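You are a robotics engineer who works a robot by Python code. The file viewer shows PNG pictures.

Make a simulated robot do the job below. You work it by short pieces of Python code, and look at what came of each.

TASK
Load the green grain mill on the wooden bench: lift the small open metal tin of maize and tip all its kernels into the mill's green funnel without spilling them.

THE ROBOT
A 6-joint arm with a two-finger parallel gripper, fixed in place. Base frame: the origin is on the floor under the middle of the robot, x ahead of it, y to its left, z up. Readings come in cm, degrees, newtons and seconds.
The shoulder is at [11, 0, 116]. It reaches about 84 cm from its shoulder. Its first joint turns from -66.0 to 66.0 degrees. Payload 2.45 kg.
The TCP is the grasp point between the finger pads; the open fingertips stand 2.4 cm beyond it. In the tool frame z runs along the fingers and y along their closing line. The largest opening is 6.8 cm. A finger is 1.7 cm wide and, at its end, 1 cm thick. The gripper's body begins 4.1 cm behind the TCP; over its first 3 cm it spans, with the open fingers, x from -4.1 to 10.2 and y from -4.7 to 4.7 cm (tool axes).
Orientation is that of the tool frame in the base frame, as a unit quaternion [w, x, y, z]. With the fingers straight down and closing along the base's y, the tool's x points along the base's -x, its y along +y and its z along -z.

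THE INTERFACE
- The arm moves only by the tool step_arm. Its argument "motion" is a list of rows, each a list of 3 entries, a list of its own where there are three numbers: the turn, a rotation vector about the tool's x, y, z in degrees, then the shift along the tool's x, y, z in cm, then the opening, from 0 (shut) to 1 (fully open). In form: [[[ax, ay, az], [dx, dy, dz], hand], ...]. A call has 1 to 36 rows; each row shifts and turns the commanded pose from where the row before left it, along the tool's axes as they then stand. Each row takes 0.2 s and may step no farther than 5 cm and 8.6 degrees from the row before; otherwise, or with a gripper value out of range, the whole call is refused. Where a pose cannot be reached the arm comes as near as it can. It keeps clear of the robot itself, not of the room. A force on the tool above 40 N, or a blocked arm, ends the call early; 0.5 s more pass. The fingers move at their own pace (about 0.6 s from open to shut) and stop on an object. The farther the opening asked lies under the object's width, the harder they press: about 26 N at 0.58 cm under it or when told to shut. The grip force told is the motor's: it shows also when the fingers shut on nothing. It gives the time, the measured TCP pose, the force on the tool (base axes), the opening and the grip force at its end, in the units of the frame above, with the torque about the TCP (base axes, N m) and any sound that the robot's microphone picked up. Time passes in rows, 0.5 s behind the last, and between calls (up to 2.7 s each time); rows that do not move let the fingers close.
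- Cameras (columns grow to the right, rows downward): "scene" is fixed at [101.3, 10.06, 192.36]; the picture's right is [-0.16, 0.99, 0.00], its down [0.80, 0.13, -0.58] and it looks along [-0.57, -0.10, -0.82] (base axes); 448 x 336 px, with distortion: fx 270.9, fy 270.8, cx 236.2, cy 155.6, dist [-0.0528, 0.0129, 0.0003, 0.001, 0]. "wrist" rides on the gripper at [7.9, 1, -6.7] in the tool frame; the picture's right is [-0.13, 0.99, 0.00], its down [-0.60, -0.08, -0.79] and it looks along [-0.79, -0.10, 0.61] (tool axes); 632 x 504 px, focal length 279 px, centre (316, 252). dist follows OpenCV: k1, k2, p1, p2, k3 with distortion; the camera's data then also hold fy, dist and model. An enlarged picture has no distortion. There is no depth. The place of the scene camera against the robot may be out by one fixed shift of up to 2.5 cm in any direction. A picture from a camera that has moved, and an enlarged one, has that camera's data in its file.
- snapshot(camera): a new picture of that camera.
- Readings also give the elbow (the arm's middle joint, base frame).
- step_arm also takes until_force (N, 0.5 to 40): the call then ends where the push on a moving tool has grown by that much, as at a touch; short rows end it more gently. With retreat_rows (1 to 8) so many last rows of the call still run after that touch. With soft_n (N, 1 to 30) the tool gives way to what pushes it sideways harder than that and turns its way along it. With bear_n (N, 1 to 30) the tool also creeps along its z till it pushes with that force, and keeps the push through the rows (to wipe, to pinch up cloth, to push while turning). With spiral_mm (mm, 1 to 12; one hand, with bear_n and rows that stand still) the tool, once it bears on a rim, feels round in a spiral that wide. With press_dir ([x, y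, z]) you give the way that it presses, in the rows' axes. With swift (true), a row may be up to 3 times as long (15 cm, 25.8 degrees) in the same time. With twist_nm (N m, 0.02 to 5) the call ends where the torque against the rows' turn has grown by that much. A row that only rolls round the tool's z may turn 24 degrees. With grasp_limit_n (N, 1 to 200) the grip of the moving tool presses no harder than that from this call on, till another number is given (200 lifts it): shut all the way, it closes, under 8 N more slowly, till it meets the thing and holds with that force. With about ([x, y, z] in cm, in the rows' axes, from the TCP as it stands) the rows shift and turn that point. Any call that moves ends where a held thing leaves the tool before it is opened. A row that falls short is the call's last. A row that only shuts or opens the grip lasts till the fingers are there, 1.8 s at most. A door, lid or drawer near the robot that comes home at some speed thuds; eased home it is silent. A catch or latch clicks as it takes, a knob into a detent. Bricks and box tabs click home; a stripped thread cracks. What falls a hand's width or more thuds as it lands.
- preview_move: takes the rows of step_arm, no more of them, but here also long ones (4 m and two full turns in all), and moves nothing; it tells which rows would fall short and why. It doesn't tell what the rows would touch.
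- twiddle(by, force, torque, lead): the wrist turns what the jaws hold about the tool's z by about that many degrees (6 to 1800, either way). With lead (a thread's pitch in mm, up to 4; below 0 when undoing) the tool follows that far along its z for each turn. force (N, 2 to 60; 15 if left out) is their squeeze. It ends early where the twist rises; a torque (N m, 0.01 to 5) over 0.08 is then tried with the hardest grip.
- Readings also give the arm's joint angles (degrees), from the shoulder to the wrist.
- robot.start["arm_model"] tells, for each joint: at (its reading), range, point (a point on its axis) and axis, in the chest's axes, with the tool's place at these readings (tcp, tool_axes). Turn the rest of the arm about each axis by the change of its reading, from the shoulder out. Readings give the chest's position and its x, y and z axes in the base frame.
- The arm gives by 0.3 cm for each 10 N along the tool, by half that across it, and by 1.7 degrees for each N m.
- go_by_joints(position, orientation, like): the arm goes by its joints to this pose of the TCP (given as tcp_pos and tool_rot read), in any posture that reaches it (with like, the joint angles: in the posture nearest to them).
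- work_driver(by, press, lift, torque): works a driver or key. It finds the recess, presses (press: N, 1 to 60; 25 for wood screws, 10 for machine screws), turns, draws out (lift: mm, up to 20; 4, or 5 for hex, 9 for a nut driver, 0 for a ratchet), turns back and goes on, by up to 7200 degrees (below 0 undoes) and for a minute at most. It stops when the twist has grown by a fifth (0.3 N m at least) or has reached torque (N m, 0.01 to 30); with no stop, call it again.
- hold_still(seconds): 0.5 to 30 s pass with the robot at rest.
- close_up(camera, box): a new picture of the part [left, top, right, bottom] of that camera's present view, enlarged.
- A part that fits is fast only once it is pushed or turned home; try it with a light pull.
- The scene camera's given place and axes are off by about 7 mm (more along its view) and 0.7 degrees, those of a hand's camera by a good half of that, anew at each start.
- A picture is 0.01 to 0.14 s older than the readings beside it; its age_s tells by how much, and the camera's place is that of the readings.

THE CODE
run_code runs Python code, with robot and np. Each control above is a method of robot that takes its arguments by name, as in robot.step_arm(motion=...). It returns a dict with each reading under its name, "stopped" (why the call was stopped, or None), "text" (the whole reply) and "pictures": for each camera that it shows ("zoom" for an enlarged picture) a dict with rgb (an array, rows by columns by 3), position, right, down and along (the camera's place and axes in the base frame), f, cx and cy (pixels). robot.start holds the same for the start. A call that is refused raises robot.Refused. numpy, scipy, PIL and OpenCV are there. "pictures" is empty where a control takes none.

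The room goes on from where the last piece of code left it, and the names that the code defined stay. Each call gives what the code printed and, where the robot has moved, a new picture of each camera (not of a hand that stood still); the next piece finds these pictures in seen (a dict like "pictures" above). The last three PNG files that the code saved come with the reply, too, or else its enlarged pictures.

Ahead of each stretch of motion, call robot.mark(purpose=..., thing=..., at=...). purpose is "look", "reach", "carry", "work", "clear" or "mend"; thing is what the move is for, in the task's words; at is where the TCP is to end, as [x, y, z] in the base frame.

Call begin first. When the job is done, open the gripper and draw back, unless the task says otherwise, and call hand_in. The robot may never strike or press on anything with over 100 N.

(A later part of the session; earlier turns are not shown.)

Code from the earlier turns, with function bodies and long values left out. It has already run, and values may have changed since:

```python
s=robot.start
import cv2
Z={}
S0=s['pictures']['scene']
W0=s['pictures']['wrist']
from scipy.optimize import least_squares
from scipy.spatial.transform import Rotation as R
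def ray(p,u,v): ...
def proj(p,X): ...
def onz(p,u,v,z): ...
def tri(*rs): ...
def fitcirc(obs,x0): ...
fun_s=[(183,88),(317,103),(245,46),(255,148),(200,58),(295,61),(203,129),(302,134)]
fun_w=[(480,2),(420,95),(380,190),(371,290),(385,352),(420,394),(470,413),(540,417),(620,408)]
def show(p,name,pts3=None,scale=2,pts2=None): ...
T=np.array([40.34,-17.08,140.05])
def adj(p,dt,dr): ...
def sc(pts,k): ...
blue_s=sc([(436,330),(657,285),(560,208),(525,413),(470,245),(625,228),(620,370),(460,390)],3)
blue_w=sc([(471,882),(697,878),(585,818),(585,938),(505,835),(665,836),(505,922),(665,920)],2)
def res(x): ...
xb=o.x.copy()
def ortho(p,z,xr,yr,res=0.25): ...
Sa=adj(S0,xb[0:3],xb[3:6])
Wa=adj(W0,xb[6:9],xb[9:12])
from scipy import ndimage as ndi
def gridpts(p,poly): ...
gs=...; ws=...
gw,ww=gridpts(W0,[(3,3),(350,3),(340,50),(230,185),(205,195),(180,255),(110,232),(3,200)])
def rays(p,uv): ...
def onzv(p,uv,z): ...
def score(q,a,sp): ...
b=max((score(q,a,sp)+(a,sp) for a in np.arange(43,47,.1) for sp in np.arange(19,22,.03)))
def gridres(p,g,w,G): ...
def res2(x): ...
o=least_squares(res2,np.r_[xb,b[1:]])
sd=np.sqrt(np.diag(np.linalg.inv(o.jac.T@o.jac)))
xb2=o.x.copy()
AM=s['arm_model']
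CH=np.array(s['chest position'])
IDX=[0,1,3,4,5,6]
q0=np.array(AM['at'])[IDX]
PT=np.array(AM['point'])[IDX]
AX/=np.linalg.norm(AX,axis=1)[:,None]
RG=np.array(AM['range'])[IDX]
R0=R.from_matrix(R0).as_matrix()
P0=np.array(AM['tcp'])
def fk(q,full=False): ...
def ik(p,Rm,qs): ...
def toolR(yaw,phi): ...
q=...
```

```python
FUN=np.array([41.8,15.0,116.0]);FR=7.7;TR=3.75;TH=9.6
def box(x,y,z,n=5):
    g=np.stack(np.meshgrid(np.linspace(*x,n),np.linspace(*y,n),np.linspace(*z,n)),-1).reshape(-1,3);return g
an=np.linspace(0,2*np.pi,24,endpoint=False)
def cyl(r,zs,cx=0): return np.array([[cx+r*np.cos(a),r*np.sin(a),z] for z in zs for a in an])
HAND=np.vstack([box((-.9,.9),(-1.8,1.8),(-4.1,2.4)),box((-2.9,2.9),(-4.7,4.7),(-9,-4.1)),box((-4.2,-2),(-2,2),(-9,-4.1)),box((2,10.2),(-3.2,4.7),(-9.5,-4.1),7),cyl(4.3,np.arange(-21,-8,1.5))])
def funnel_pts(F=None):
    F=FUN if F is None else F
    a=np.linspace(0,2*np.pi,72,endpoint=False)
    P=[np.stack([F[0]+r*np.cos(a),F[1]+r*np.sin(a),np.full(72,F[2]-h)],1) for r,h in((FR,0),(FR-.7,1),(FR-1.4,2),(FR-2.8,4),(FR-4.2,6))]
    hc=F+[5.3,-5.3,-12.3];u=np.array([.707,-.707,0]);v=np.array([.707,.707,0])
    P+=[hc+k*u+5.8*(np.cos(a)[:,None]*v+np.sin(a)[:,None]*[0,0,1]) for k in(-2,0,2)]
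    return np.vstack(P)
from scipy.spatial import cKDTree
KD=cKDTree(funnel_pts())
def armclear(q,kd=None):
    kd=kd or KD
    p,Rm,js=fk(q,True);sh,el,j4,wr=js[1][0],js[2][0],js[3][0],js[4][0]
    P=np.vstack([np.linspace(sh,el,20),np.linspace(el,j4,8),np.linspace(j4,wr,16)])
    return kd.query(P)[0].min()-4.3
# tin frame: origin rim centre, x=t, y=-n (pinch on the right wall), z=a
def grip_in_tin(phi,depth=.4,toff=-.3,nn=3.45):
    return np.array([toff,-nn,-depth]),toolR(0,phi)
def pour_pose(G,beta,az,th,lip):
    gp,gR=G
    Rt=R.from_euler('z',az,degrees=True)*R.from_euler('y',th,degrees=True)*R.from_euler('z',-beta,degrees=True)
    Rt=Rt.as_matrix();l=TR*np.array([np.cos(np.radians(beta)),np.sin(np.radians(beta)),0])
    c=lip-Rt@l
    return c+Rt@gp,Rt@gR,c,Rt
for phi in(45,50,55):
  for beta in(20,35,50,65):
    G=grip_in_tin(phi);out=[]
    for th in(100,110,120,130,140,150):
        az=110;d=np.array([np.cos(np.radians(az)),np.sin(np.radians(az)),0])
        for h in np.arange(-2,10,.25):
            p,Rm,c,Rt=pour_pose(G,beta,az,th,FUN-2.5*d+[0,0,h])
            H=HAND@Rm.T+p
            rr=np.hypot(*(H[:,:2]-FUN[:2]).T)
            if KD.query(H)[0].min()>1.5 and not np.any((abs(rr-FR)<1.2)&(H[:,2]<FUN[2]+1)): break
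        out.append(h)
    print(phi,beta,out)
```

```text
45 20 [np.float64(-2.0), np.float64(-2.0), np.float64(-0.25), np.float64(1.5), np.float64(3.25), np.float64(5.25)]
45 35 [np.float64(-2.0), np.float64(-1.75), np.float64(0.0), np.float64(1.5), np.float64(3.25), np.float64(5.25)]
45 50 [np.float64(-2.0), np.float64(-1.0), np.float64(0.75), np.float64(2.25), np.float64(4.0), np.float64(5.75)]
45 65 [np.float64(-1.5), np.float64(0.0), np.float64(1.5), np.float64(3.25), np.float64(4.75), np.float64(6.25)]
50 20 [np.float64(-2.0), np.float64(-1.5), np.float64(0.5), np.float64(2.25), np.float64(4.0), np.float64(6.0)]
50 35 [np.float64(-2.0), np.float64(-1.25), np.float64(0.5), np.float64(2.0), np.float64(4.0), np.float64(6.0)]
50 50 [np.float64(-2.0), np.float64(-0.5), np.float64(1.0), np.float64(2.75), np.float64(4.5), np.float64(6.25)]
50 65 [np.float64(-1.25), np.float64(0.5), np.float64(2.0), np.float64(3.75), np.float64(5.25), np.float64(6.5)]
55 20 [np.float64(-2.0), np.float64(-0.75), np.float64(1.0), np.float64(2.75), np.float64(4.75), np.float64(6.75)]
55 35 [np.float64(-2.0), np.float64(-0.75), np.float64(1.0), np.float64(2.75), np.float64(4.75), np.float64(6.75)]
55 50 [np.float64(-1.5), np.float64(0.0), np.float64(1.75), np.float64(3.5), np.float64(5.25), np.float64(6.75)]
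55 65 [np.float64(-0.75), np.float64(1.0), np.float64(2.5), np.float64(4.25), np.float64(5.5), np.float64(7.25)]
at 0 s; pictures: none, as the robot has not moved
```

```python
def liph(th): return np.interp(th,[0,30,50,70,90,110,120,130,140,150],[12.5,10.5,7.5,4.2,2.2,1.5,1.8,2.8,4.6,6.4])
G=grip_in_tin(50)
for beta in(35,50):
  for az in(60,75,90,105,120,135):
    d=np.array([np.cos(np.radians(az)),np.sin(np.radians(az)),0]);q=np.array([-15,20,110,30,40,-50.]);Q=[];E=[];C=[]
    for th in range(0,146,5):
        p,Rm,c,Rt=pour_pose(G,beta,az,th,FUN-2.5*d+[0,0,liph(th)])
        q,e=ik(p,Rm,q);Q.append(q);E.append(e);C.append(armclear(q))
    Q=np.array(Q);print(beta,az,'err',round(max(E),2),'clear',round(min(C),1),'maxstep',abs(np.diff(Q,axis=0)).max().round(1));print(Q[[0,10,18,24,29]].round(0))
```

```text
35 60 err 12.69 clear 2.4 maxstep 9.3
[[ -3. -18. 122.  21.  46. -33.]
 [-30. -12. 113. -27.  82.  -1.]
 [-39.  13. 103. -41. 107.  -1.]
 [-40.  26. 103. -53. 115.  -9.]
 [-39.  27. 108. -72. 115. -26.]]
35 75 err 8.26 clear 4.1 maxstep 8.2
[[  4. -18. 122.  35.  54. -60.]
 [-27. -13. 114. -27.  74. -16.]
 [-41.   9. 108. -48.  98.  -8.]
 [-45.  24. 104. -61. 115. -13.]
 [-44.  26. 109. -79. 115. -27.]]
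35 90 err 3.89 clear 5.5 maxstep 6.9
[[  6. -18. 121.  40.  61. -76.]
 [-25. -13. 114. -25.  67. -32.]
 [-44.   5. 113. -54.  89. -15.]
 [-49.  20. 111. -68. 108. -15.]
 [-49.  24. 113. -85. 115. -26.]]
35 105 err 0.0 clear 6.6 maxstep 6.8
[[  6.  -9. 114.  42.  70. -89.]
 [-23. -13. 114. -20.  60. -50.]
 [-45.   0. 119. -60.  79. -21.]
 [-53.  14. 119. -76.  99. -15.]
 [-54.  22. 119. -90. 115. -22.]]
35 120 err 0.0 clear 6.6 maxstep 7.5
[[  4.  -1. 105.  41.  78. -99.]
 [-21. -12. 113. -13.  55. -68.]
 [-45.  -5. 124. -65.  67. -27.]
 [-55.   8. 127. -85.  89. -15.]
 [-57.  16. 128. -99. 107. -18.]]
35 135 err 0.0 clear 6.6 maxstep 9.2
[[   0.    7.   97.   39.   86. -107.]
 [ -20.  -10.  111.   -5.   53.  -88.]
 [ -44.  -10.  129.  -70.   54.  -33.]
 [ -56.    1.  136.  -95.   79.  -13.]
 [ -58.    9.  137. -109.  100.  -13.]]
50 60 err 11.24 clear 3.0 maxstep 6.3
[[-14. -18. 121.  -4.  44.   7.]
 [-35. -13. 116. -36.  85.  18.]
 [-42.  12. 107. -48. 108.  12.]
 [-43.  25. 106. -60. 115.   1.]
 [-42.  26. 110. -80. 115. -21.]]
50 75 err 6.86 clear 4.4 maxstep 9.7
[[ -1. -18. 122.  23.  46. -36.]
 [-33. -15. 118. -37.  75.   4.]
 [-45.   8. 112. -55.  99.   6.]
 [-48.  23. 108. -67. 115.  -2.]
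 [-47.  24. 113. -86. 115. -19.]]
50 90 err 2.73 clear 5.5 maxstep 8.0
[[  4. -18. 122.  35.  53. -60.]
 [-29. -17. 119. -35.  64. -12.]
 [-47.   3. 118. -62.  89.   1.]
 [-52.  18. 116. -75. 107.  -2.]
 [-51.  22. 118. -91. 115. -16.]]
50 105 err 0.31 clear 6.1 maxstep 7.7
[[  5. -15. 119.  40.  60. -76.]
 [-26. -17. 119. -30.  54. -30.]
 [-47.  -3. 125. -69.  77.  -4.]
 [-55.  12. 125. -84.  98.  -1.]
 [-55.  19. 125. -98. 113. -10.]]
50 120 err 0.0 clear 6.1 maxstep 8.8
[[   4.   -6.  111.   42.   69.  -88.]
 [ -22.  -17.  119.  -20.   46.  -51.]
 [ -47.   -9.  130.  -76.   64.   -8.]
 [ -56.    5.  133.  -94.   89.    0.]
 [ -57.   13.  134. -107.  106.   -5.]]
50 135 err 0.0 clear 6.1 maxstep 11.5
[[   2.    2.  103.   41.   77.  -97.]
 [ -19.  -15.  118.   -6.   42.  -76.]
 [ -44.  -15.  136.  -83.   50.  -12.]
 [ -55.   -2.  142. -106.   79.    3.]
 [ -56.    7.  143. -119.  100.    0.]]
at 0 s; pictures: none, as the robot has not moved
```

```python
from scipy.spatial.transform import Slerp
def quatR(q): return R.from_quat([q[1],q[2],q[3],q[0]]).as_matrix()
def rows_from(p,Rm,poses):
    rows=[]
    for pn,Rn,h in poses:
        rows.append([R.from_matrix(Rm.T@Rn).as_rotvec(degrees=True).round(4).tolist(),(Rm.T@(pn-p)).round(4).tolist(),float(round(h,3))]);p,Rm=pn,Rn
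    return rows
def timed(f,vmax=3.,wmax=5.,ramp=3,N=400):
    ss=np.linspace(0,1,N);P=[f(a) for a in ss]
    c=np.r_[0,np.cumsum([np.hypot(np.linalg.norm(P[i+1][0]-P[i][0])/vmax,np.linalg.norm(R.from_matrix(P[i][1].T@P[i+1][1]).as_rotvec(degrees=True))/wmax)+1e-9 for i in range(N-1)])]
    n=1
    while True:
        k=np.arange(n)+.5;w=np.minimum(1,np.minimum(k,n-k)/ramp)
        if w.sum()>=c[-1]:break
        n+=1
    return [f(a) for a in np.interp(np.cumsum(w)/w.sum()*c[-1],c,ss)]
def bez(P,a):
    P=[np.array(x,float) for x in P]
    while len(P)>1:P=[(1-a)*P[i]+a*P[i+1] for i in range(len(P)-1)]
    return P[0]
def slerp(Ra,Rb,a): return Ra@R.from_rotvec(R.from_matrix(Ra.T@Rb).as_rotvec()*a).as_matrix()
def sm(a): a=np.clip(a,0,1);return a*a*(3-2*a)
def check(poses,q):
    for p,Rm,h in poses:
        q,e=ik(p,Rm,q);print(p.round(1),q.round(0),'e%.2f arm %.1f hand %.1f'%(e,armclear(q),KD.query(HAND@Rm.T+p)[0].min()))
    return q
def rep(r): print({k:r[k] for k in r if k not in('pictures','text','chest position','chest axes')})
YAW=22;PHI=50
TIN=np.array([79.7,12.1,93.6])
Rg=toolR(YAW,PHI);Rz=R.from_euler('z',YAW,degrees=True).as_matrix()
pg=TIN+Rz@grip_in_tin(PHI)[0]
pc=np.array(s['tcp_pos']);Rc=quatR(s['tool_rot'])
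pre=pg-11*Rg[:,2]
f=lambda a:(bez([pc,pc+[10,10,-8],pre-12*Rg[:,2],pre],a),slerp(Rc,Rg,a),1-.5*sm(a*1.3))
poses=timed(f,3.6,6);check(poses,q0)
rows=rows_from(pc,Rc,poses);print(len(rows));print(robot.preview_move(motion=rows)['text'])
```

```text
[ 40.7 -16.8 139.8] [ 30.  -3.  81.   0. 102. -30.] e0.00 arm 22.3 hand 30.9
[ 41.6 -15.9 139. ] [ 28.  -4.  83.   1.  99. -29.] e0.00 arm 22.3 hand 29.7
[ 43.2 -14.4 137.6] [ 25.  -4.  86.   2.  95. -27.] e0.00 arm 22.3 hand 27.6
[ 45.1 -12.7 135.8] [ 22.  -3.  89.   3.  90. -25.] e0.00 arm 22.3 hand 25.2
[ 47.  -11.1 133.8] [ 19.  -3.  91.   4.  85. -24.] e0.00 arm 22.3 hand 22.9
[ 49.   -9.5 131.8] [ 16.  -1.  93.   5.  79. -22.] e0.00 arm 22.3 hand 20.8
[ 50.9  -8.1 129.8] [ 14.   0.  95.   6.  74. -22.] e0.00 arm 22.2 hand 18.9
[ 52.8  -6.6 127.6] [ 12.   2.  97.   7.  68. -21.] e0.00 arm 22.1 hand 17.1
[ 54.7  -5.3 125.5] [ 10.   5.  98.   8.  63. -21.] e0.00 arm 22.0 hand 14.4
[ 56.7  -3.9 123.2] [  8.   7.  99.   9.  57. -21.] e0.00 arm 21.8 hand 12.0
[ 58.6  -2.6 121. ] [  6.  11.  99.  10.  52. -22.] e0.00 arm 21.5 hand 9.9
[ 60.5  -1.4 118.7] [  5.  14.  99.  11.  47. -23.] e0.00 arm 19.6 hand 8.5
[ 62.4  -0.2 116.4] [  3.  18.  98.  13.  42. -24.] e0.00 arm 17.6 hand 8.1
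[ 64.2   0.9 114.1] [  2.  22.  97.  15.  37. -26.] e0.00 arm 15.8 hand 7.8
[ 66.1   2.  111.8] [  1.  26.  96.  18.  32. -29.] e0.00 arm 14.1 hand 7.5
[ 68.    3.1 109.5] [ -0.  30.  94.  21.  28. -33.] e0.00 arm 12.6 hand 7.5
[ 69.8   4.1 107.2] [ -1.  35.  92.  27.  24. -39.] e0.00 arm 11.3 hand 7.7
[ 71.6   5.  104.9] [ -1.  39.  89.  34.  20. -47.] e0.00 arm 10.1 hand 8.6
[ 73.    5.7 103.1] [ -2.  43.  87.  42.  18. -56.] e0.00 arm 9.3 hand 9.3
[ 73.9   6.  102. ] [ -2.  46.  85.  48.  17. -62.] e0.00 arm 8.8 hand 9.7
[ 74.2   6.1 101.6] [ -2.  46.  85.  51.  17. -65.] e0.00 arm 8.6 hand 9.9
21
every row is in reach
at 0 s; pictures: scene, wrist
```

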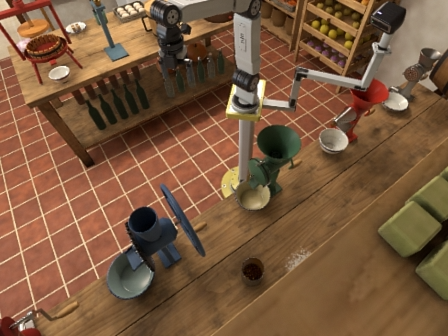

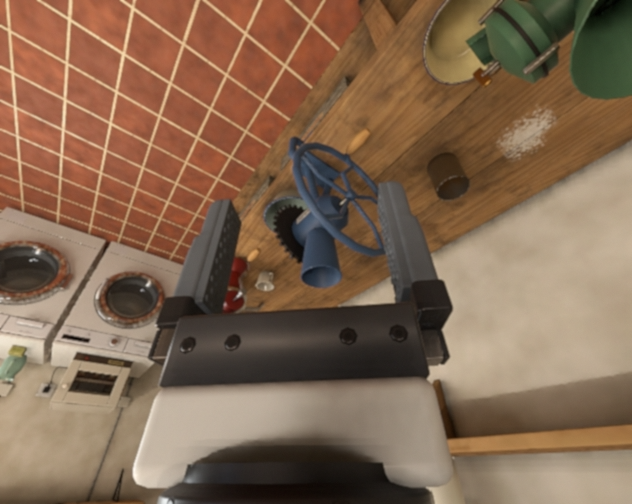

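```python
robot.mark(purpose='reach',thing='small open metal tin of maize',at=pg.round(1).tolist())
r=robot.step_arm(motion=rows);rep(r);cmd=poses[-1]
print(cmd[0],R.from_matrix(cmd[1].T@quatR(r['tool_rot'])).as_rotvec(degrees=True))
r1=r
```

```text
{'stopped': None, 'time_s': 4.6, 'tcp_pos': [74.23, 6.02, 101.45], 'tool_rot': [0.333, -0.177, 0.924, 0.064], 'force': [-0.1, 0.7, 0.2], 'wrist_torque': [-0.02, 0.02, 0.01], 'finger_gap': 3.4, 'finger_force': 0.1, 'joint angles': [-1.9, 46.8, 0.0, 84.6, 50.5, 16.3, -64.8], 'elbow': [35.94, 0.89, 135.73], "joints allow a turn about the tool's z of": [240.0, -110.0]}
[ 74.16   6.14 101.63] [0.18 0.36 0.25]
at 5 s; pictures: scene, wrist
```

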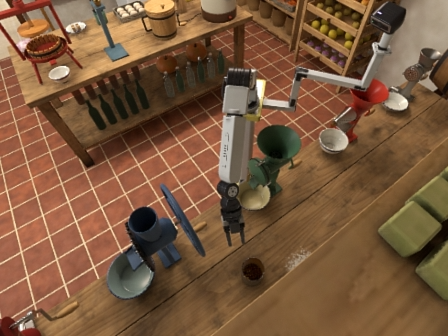

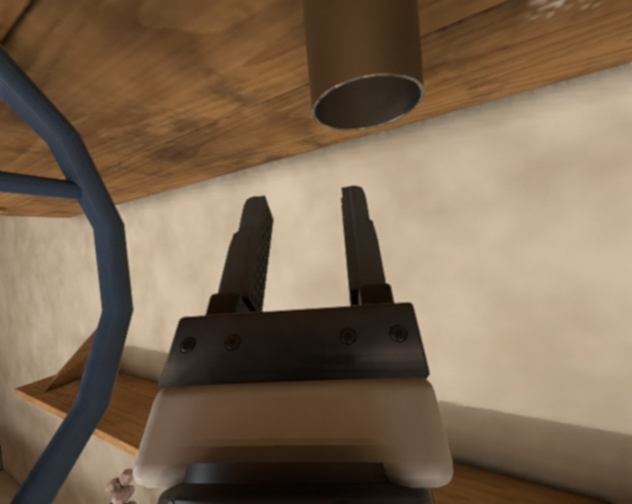

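```python
Z['w1_tin']=robot.close_up(camera='wrist',box=[300,35,436,145])['pictures']['zoom']
Z['w1_fing']=robot.close_up(camera='wrist',box=[220,170,400,320])['pictures']['zoom']
Z['s1_tin']=robot.close_up(camera='scene',box=[195,215,295,290])['pictures']['zoom']
W1=seen['wrist'];print({a:b for a,b in W1.items() if a!='rgb'})
T1=np.array(r1['tcp_pos']);R1=quatR(r1['tool_rot'])
tips=np.array([[x,y,2.4] for x in(-.85,.85) for y in(-2.7,-1.7,1.7,2.7)])@R1.T+T1
circ=lambda c:np.stack([c[0]+c[3]*np.cos(an),c[1]+c[3]*np.sin(an),np.full(len(an),c[2])],1)
show(Z['w1_tin'],'a.png',circ([*TIN,3.75]),2);show(Z['w1_fing'],'b.png',tips,2);show(adj(Z['s1_tin'],xb2[:3],xb2[3:6]),'c.png',tips,3)
```

```text
{'position': array([ 64.08,   3.05, 101.72]), 'right': array([-0.28,  0.96,  0.08]), 'down': array([-0.01, -0.09,  1.  ]), 'along': array([0.96, 0.27, 0.04]), 'f': 279.1, 'cx': 316.0, 'cy': 252.0, 'age_s': 0.025}
at 5 s; pictures: a.png, b.png, c.png
```

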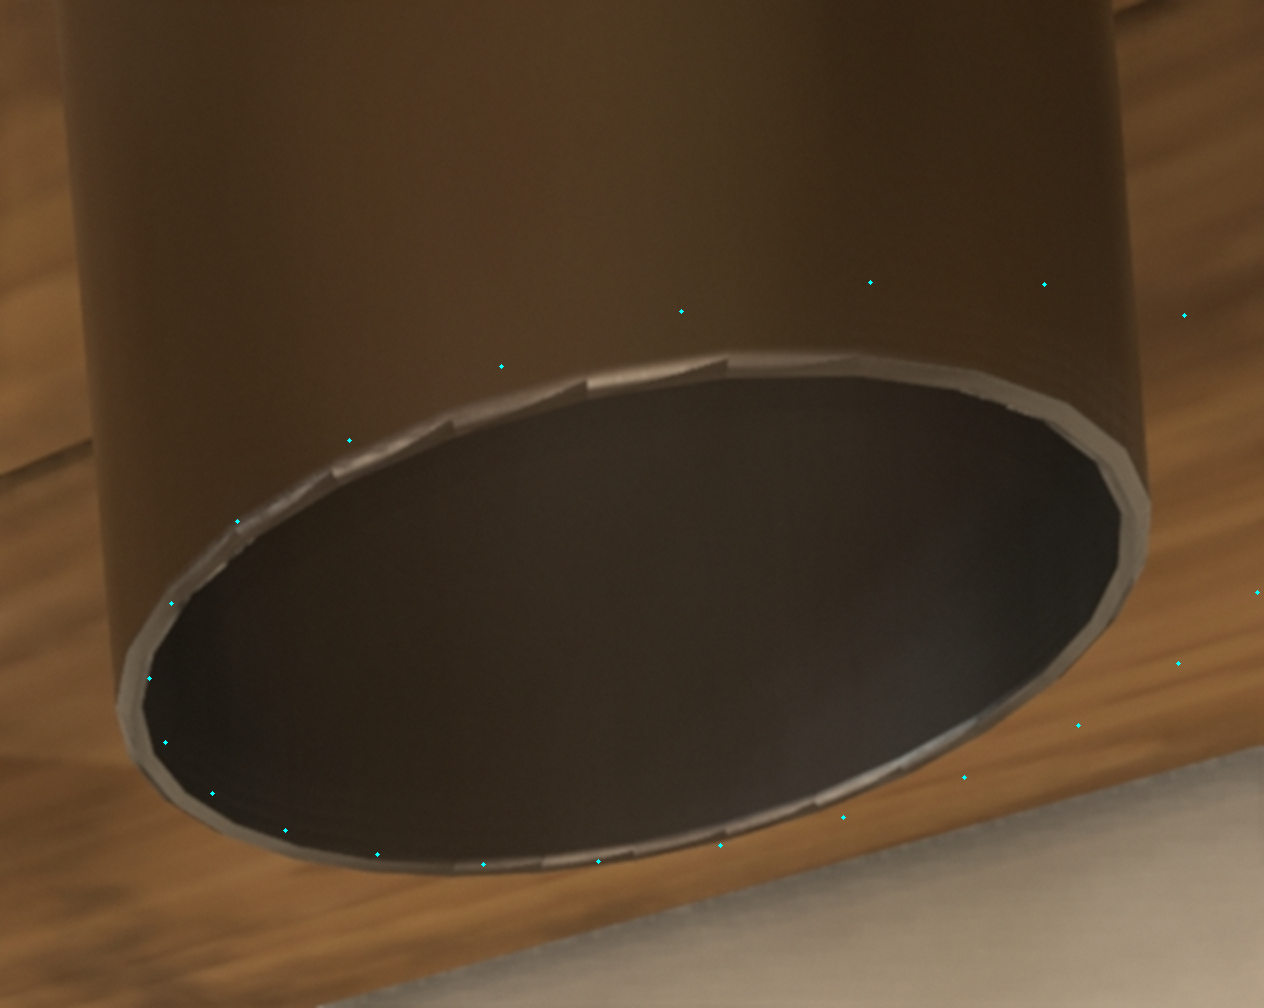

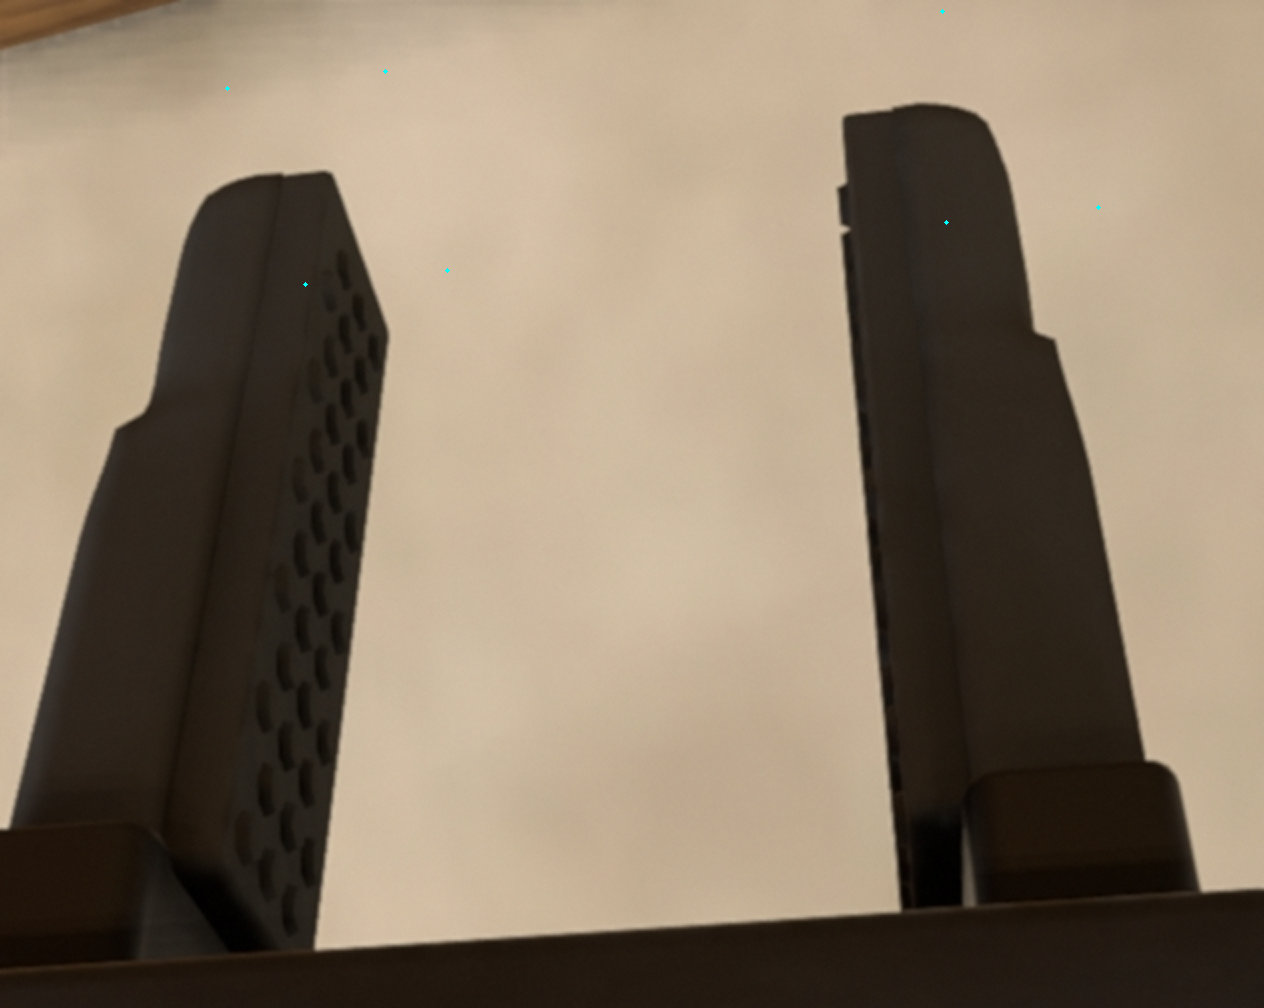

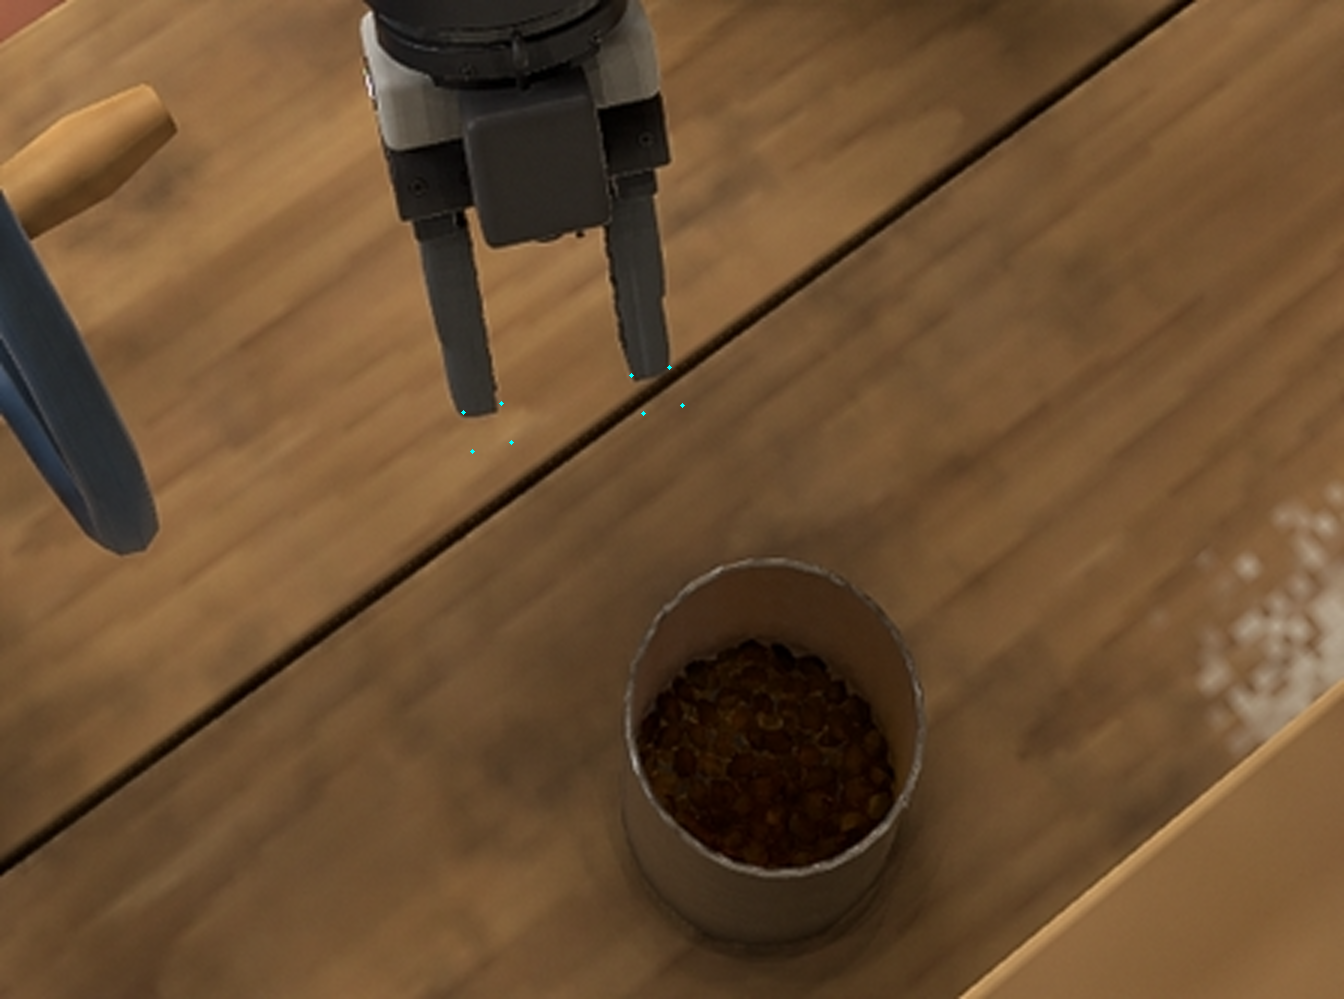

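```python
tin_w1=sc([(117,710),(130,650),(175,595),(237,527),(335,467),(452,415),(586,376),(727,354),(860,355),(975,370),(1065,402),(1127,450),(1151,510),(1146,565),(1113,620),(1060,678),(975,732),(905,770),(815,807),(725,838),(635,858),(540,872),(455,876),(370,871),(295,858),(225,836),(170,803),(132,760)],2)
tin_s1=sc([(625,720),(926,715),(770,557),(780,879),(667,603),(877,603),(660,818),(893,822),(715,568),(835,574),(715,863),(850,858)],3)
tin_w0=[(230,392),(444,338),(360,288),(300,446),(279,320),(411,398),(416,295),(249,432)]
RT={'w':quatR(s['tool_rot']),'w1':R1};TT={'w':T,'w1':T1}
def camx(k,x):
    pre=k.split('_')[0]
    if k[0]=='s':return adj(Z[k],x[0:3],x[3:6])
    return adj(Z[k],RT[pre]@x[6:9],RT[pre]@x[9:12])
circs=[([('s1_tin',tin_s1),('w_tin',tin_w0),('w1_tin',tin_w1)],[79,11,95,3.7]),([('s_mill',fun_s),('w_mill',fun_w)],[41,14,117,8]),([('s_blue',blue_s),('w_blue',blue_w)],[70,-20,120,4])]
pts=[([('s_blue',sc([(1040,335)],3)[0]),('w_blue',sc([(848,62)],2)[0])],[60,-5,100]),
     ([('s_blue',sc([(847,612)],3)[0]),('w_blue',sc([(688,302)],2)[0])],[60,-15,90]),
     ([('s_mill',(183,168)),('w_mill',(182,300))],[48,8,109])]
fing=[('s_grip','w',(565,628),3,-1,-3.4,2),('s_grip','w',(872,662),3,-1,3.4,2),('s1_tin','w1',(497,412),3,-1,-1.7,1.2),('s1_tin','w1',(634,379),3,-1,1.7,1.2),
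 ('w1_fing','w1',(330,173),2,1,-1.7,4),('w1_fing','w1',(389,333),2,-1,-1.7,4),('w1_fing','w1',(844,118),2,1,1.7,4),('w_blue','w',(76,446),2,1,-3.4,4),('w_blue','w',(137,570),2,-1,-3.4,4),('w_blue','w',(906,355),2,1,3.4,4)]
Z['s_all']=S0;Z['w_all']=W0
def res3(x,grid=True):
    r=list(x[0:3]/1.6)+list(x[3:6]/.5)+list(x[6:9]/.35)+list(x[9:12]/.35);i=12
    for obs,_ in circs:
        c=x[i:i+4];i+=4
        for k,P in obs:
            q=onzv(camx(k,x),P,c[2]);r+=list((np.hypot(*(q[:,:2]-c[:2]).T)-c[3])/(.07 if 'tin' in k else .12))
    for obs,_ in pts:
        X=x[i:i+3];i+=3
        for k,uv in obs:r+=list((proj(camx(k,x),X)[0]-uv)/3)
    hw,tl,ex=x[i:i+3];i+=3;r+=[(hw-.8)/.1,(tl-2.4)/.2,ex/.08]
    for k,ps,uv,scl,sx,y,sg in fing:
        X=TT[ps]+RT[ps]@[sx*hw,y+np.sign(y)*ex,tl];r+=list((proj(camx(k,x),X)[0]-sc([uv],scl)[0])/sg)
    if grid:
        G=x[i:i+4];r+=list(gridres(camx('s_all',x),gs,ws,G))+list(gridres(camx('w_all',x),gw,ww,G))
    else: r+=list(x[i:i+4]-xb2[-4:])
    return np.array(r)
x0=np.r_[xb2[:6],.8,.5,-.5,0,0,0,xb2[12:30],48,8,109,.8,2.4,0,xb2[-4:]]
for grid in(False,True):
    o=least_squares(res3,x0,args=(grid,));sd=np.sqrt(np.diag(np.linalg.inv(o.jac.T@o.jac)))
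    print(o.x[:12]);print(o.x[12:24].reshape(3,4));print(sd[12:24].reshape(3,4));print(o.x[24:]);print(o.fun[:130].round(1))
    if not grid: xa=o.x.copy()
xg=o.x.copy()
```

```text
[ 2.08  1.74 -1.42 -0.34 -0.11  0.17  1.11  0.65 -0.8  -0.55  0.4   0.12]
[[ 81.08  13.27  92.08   3.99]
 [ 41.81  16.27 115.07   7.89]
 [ 78.5  -20.39 117.09   4.02]]
[[0.11 0.07 0.11 0.02]
 [0.09 0.12 0.17 0.06]
 [0.13 0.07 0.17 0.03]]
[ 65.63  -7.53  87.16  79.68 -14.61  82.76  48.6    9.53 107.65   0.78   2.4    0.07   9.36  -0.51  45.17  19.89]
[ 1.3  1.1 -0.9 -0.7 -0.2  0.3  3.2  1.9 -2.3 -1.6  1.1  0.4 -0.1 -0.2  0.2  0.4 -0.2 -0.1  0.3 -0.2  0.3 -0.5  0.3 -0.5 -0.1  0.3 -0.   0.3  0.
 -0.5  0.1 -0.2 -0.3 -0.3 -1.2  0.2  0.3  0.6  0.7  0.6 -0.1 -0.1 -0.1 -0.1 -0.2  0.1 -0.1  0.3 -0.7 -0.5 -0.5  0.6  0.6  0.9  0.7  0.2 -0.2 -0.2
 -0.5 -0.5  0.1  0.4 -2.  -1.4  0.7  0.5 -1.7  0.8 -0.3  0.8  1.2  0.1  0.2  0.3 -0.1 -0.3  0.8 -0.4  0.4 -0.4 -0.1  1.2 -0.7 -0.1 -0.   0.2  0.5
 -0.4 -0.6  0.3 -0.2 -0.4  0.6  0.3 -0.  -0.1  0.   0.1  0.  -0.1  0.  -0.2  0.1  0.  -0.  -0.2  0.   0.8  0.6 -0.7  0.5 -1.  -0.3  0.  -0.8  1.
 -0.3 -1.2 -0.5 -1.4 -0.9 -1.5  0.6  1.4  0.8  1.9  1.3  1.4  0.   0. ]
[ 1.7   0.98 -1.25  0.05 -0.33 -0.07  1.17  0.67 -0.92 -0.45  0.42  0.1 ]
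[[ 81.05  13.26  92.09   4.  ]
 [ 41.77  16.29 115.09   7.88]
 [ 78.37 -20.4  117.26   4.01]]
[[0.09 0.06 0.1  0.02]
 [0.07 0.09 0.15 0.04]
 [0.09 0.06 0.12 0.03]]
[ 65.62  -7.54  87.14  79.64 -14.62  82.8   48.56   9.56 107.64   0.79   2.34   0.08  10.05  -0.23  45.03  19.96]
[ 1.1  0.6 -0.8  0.1 -0.7 -0.1  3.3  1.9 -2.6 -1.3  1.2  0.3 -0.3 -0.2 -0.   0.3 -0.4 -0.1  0.2 -0.2  0.  -0.6  0.2 -0.5 -0.1  0.1  0.   0.1  0.
 -0.9  0.1 -0.3 -0.3 -0.2 -1.2  0.2  0.3  0.6  0.8  0.8  0.1  0.1  0.1  0.1 -0.   0.2 -0.1  0.3 -0.8 -0.6 -0.5  0.6  0.6  1.   0.8  0.4 -0.  -0.
 -0.3 -0.4  0.2  0.5 -2.1 -1.6  0.5  0.7 -1.6  0.6 -0.3  0.9  1.2  0.1  0.2  0.3 -0.1 -0.3  0.9 -0.3  0.3 -0.5 -0.1  1.2 -0.8 -0.3  0.   0.1  0.7
 -0.3 -0.6  0.3 -0.  -0.3  0.7 -0.   0.   0.  -0.  -0.2 -0.   0.1 -0.  -0.2  0.1  0.  -0.  -0.1 -0.3  1.   0.2 -1.2  0.6 -1.2 -0.2  0.4 -0.6  1.2
 -0.3 -1.2 -0.5 -1.4 -0.9 -1.4  0.7  1.4  1.   1.9  1.   1.5 -0.2  0. ]
at 5 s; pictures: none, as the robot has not moved
```

```python
TIN=xg[12:15].copy();TR=4.0;TH=10.;FUN=xg[16:19].copy();FR=7.95;KD=cKDTree(funnel_pts())
G=grip_in_tin(PHI,.75,-.22,3.63)
pg=TIN+Rz@G[0]
pc=np.array(r['tcp_pos']);Rc=quatR(r['tool_rot'])
f=lambda a:(bez([pc,pg-6*Rg[:,2],pg],a),slerp(Rc,Rg,sm(a*1.5)),.5)
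poses=timed(f,2.2,5);qn=lambda r:np.array(r['joint angles'])[IDX]
check(poses,qn(r))
rows=rows_from(pc,Rc,poses);pv=robot.preview_move(motion=rows)['text'];print(pv)
if 'every row is in reach' in pv:
    robot.mark(purpose='reach',thing='small open metal tin of maize',at=pg.round(1).tolist())
    r=robot.step_arm(motion=rows);rep(r);print(pg,R.from_matrix(Rg.T@quatR(r['tool_rot'])).as_rotvec(degrees=True))
    r2=r;TT['w2']=np.array(r['tcp_pos']);RT['w2']=quatR(r['tool_rot'])
    Z['s2_tin']=robot.close_up(camera='scene',box=[212,232,292,292])['pictures']['zoom']
    Z['w2_tin']=robot.close_up(camera='wrist',box=[240,150,500,330])['pictures']['zoom']
    show(camx('s2_tin',xg),'a.png',circ([*TIN,4]),2);show(camx('w2_tin',xg),'b.png',circ([*TIN,4]),2)
```

```text
[ 74.4   6.1 101.2] [ -2.  47.  84.  49.  17. -63.] e0.00 arm 9.7 hand 11.0
[ 75.    6.4 100.5] [ -2.  49.  82.  49.  16. -63.] e0.00 arm 9.4 hand 11.2
[75.9  6.9 99.3] [ -3.  52.  79.  48.  16. -61.] e0.00 arm 8.9 hand 11.6
[77.1  7.5 97.9] [ -3.  55.  75.  47.  16. -60.] e0.00 arm 8.3 hand 12.3
[78.2  8.  96.4] [ -4.  59.  71.  45.  16. -58.] e0.00 arm 7.7 hand 13.2
[79.4  8.6 95. ] [ -4.  63.  66.  43.  17. -55.] e0.00 arm 6.9 hand 14.2
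[80.5  9.1 93.5] [ -5.  67.  61.  39.  18. -51.] e0.00 arm 5.9 hand 14.7
[81.4  9.5 92.3] [ -5.  70.  56.  36.  18. -48.] e0.00 arm 4.7 hand 15.1
[82.   9.7 91.6] [ -5.  73.  53.  35.  19. -46.] e0.00 arm 4.0 hand 15.5
[82.2  9.8 91.3] [ -5.  73.  52.  34.  19. -45.] e0.00 arm 3.7 hand 15.6
every row is in reach
{'stopped': None, 'time_s': 7.1, 'tcp_pos': [82.18, 9.74, 91.49], 'tool_rot': [0.339, -0.181, 0.921, 0.065], 'force': [-0.4, -0.2, -0.5], 'wrist_torque': [0.01, 0.03, -0.01], 'finger_gap': 3.4, 'finger_force': 0.1, 'joint angles': [-5.1, 73.2, 0.0, 52.0, 35.4, 19.1, -47.1], 'elbow': [42.0, 2.81, 122.59], "joints allow a turn about the tool's z of": [220.0, -120.0]}
[82.21  9.82 91.34] [ 0.02 -0.38 -0.24]
at 7 s; pictures: scene, wrist, a.png, b.png
```

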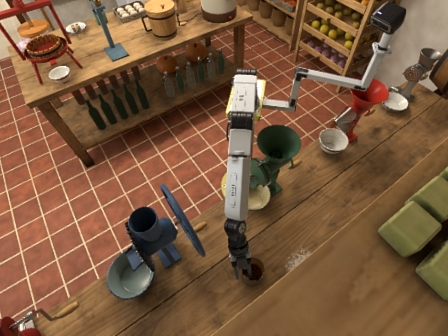

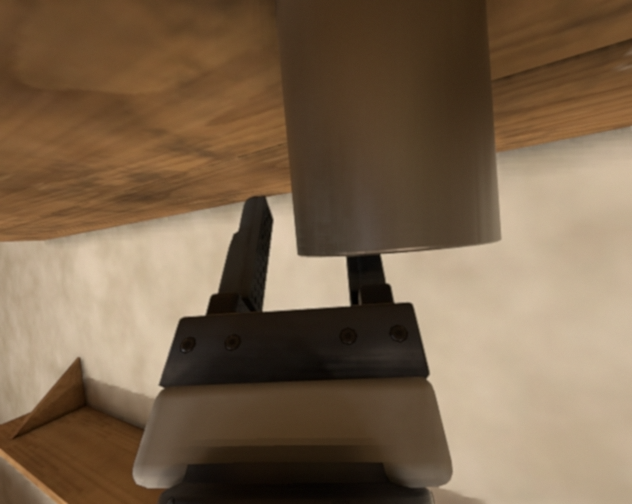

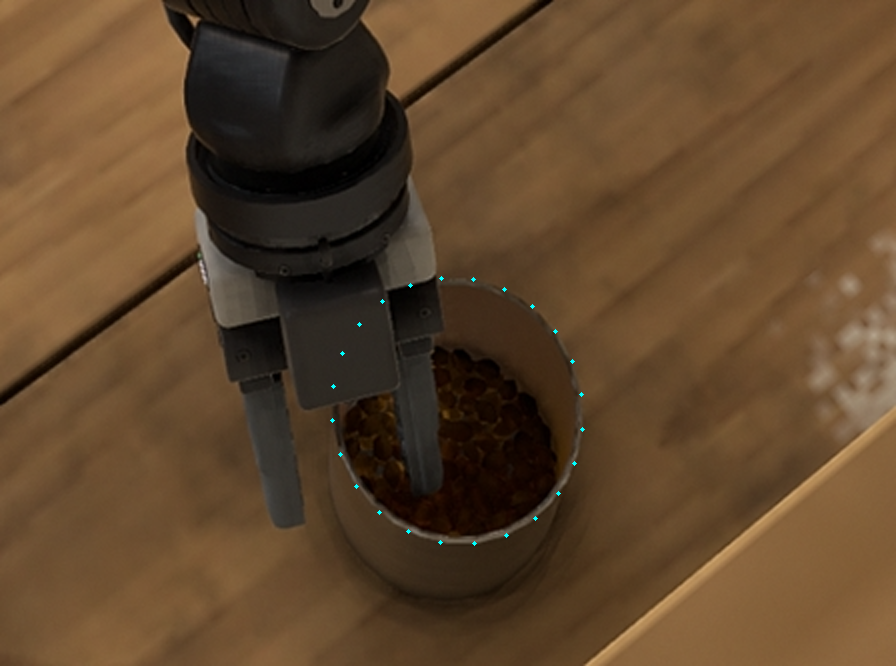

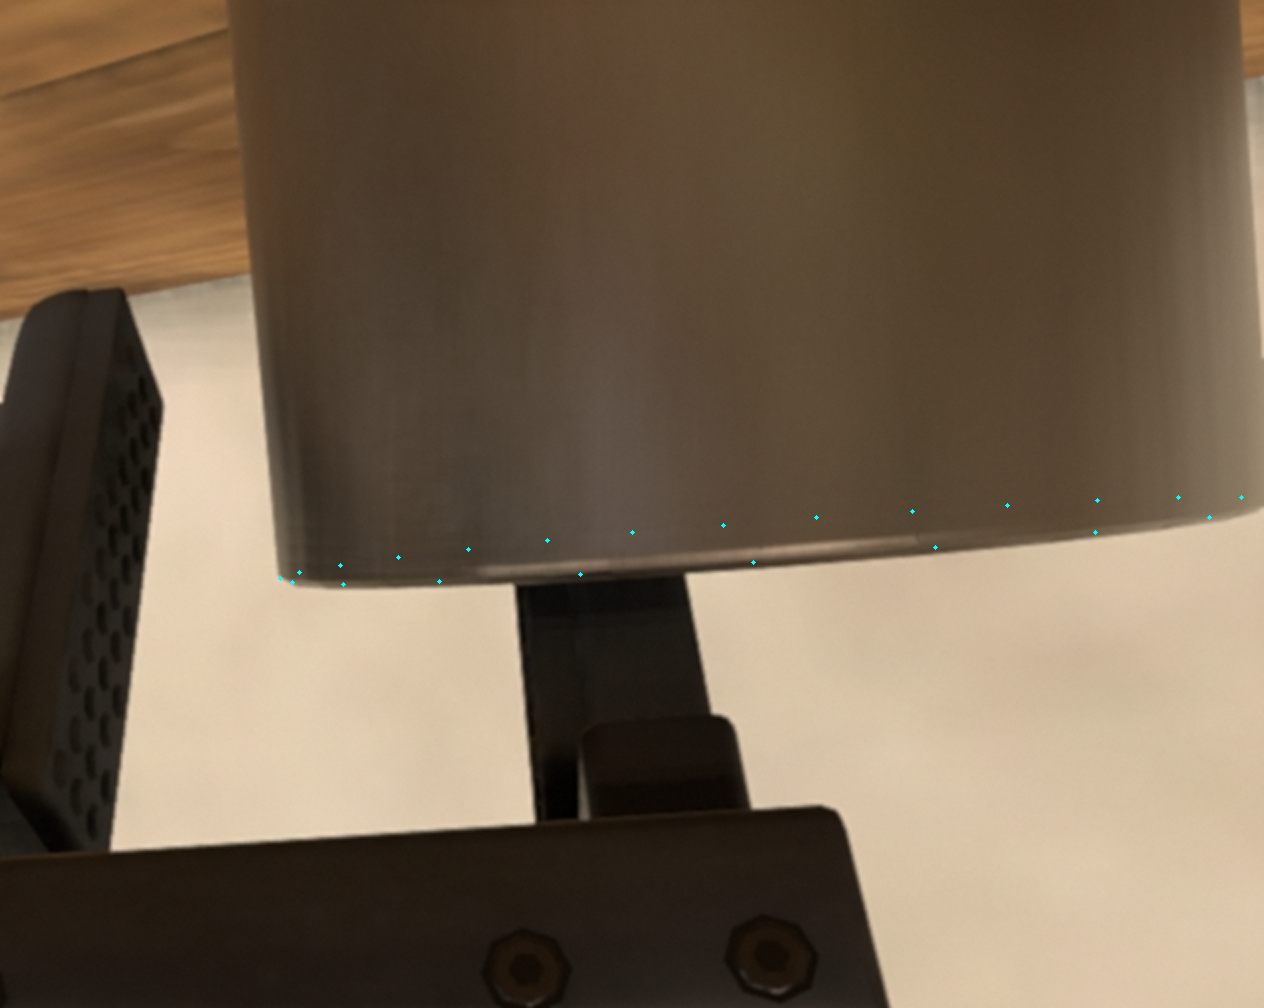

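```python
r=robot.step_arm(motion=[[[0,0,0],[0,0,0],0.0]]);rep(r)
r3=r;TT['w3']=np.array(r['tcp_pos']);RT['w3']=quatR(r['tool_rot'])
Z['s3_tin']=robot.close_up(camera='scene',box=[212,232,292,292])['pictures']['zoom']
Z['w3_tin']=robot.close_up(camera='wrist',box=[200,30,530,300])['pictures']['zoom']
show(camx('s3_tin',xg),'a.png',circ([*TIN,4]),2);show(camx('w3_tin',xg),'b.png',np.vstack([circ([*TIN,4]),circ([*(TIN-[0,0,4]),4])]),2)
```

```text
{'stopped': None, 'time_s': 7.7, 'tcp_pos': [82.2, 9.73, 91.5], 'tool_rot': [0.339, -0.181, 0.921, 0.065], 'force': [0.4, -0.8, 0.7], 'mean force': [0.27, 0.08, -0.01], 'wrist_torque': [-0.03, -0.01, -0.02], 'finger_gap': 0.71, 'finger_force': 25.5, 'joint angles': [-5.1, 73.2, 0.0, 52.0, 35.3, 19.1, -47.0], 'elbow': [42.0, 2.81, 122.59], "joints allow a turn about the tool's z of": [220.0, -120.0]}
at 8 s; pictures: scene, wrist, a.png, b.png
```

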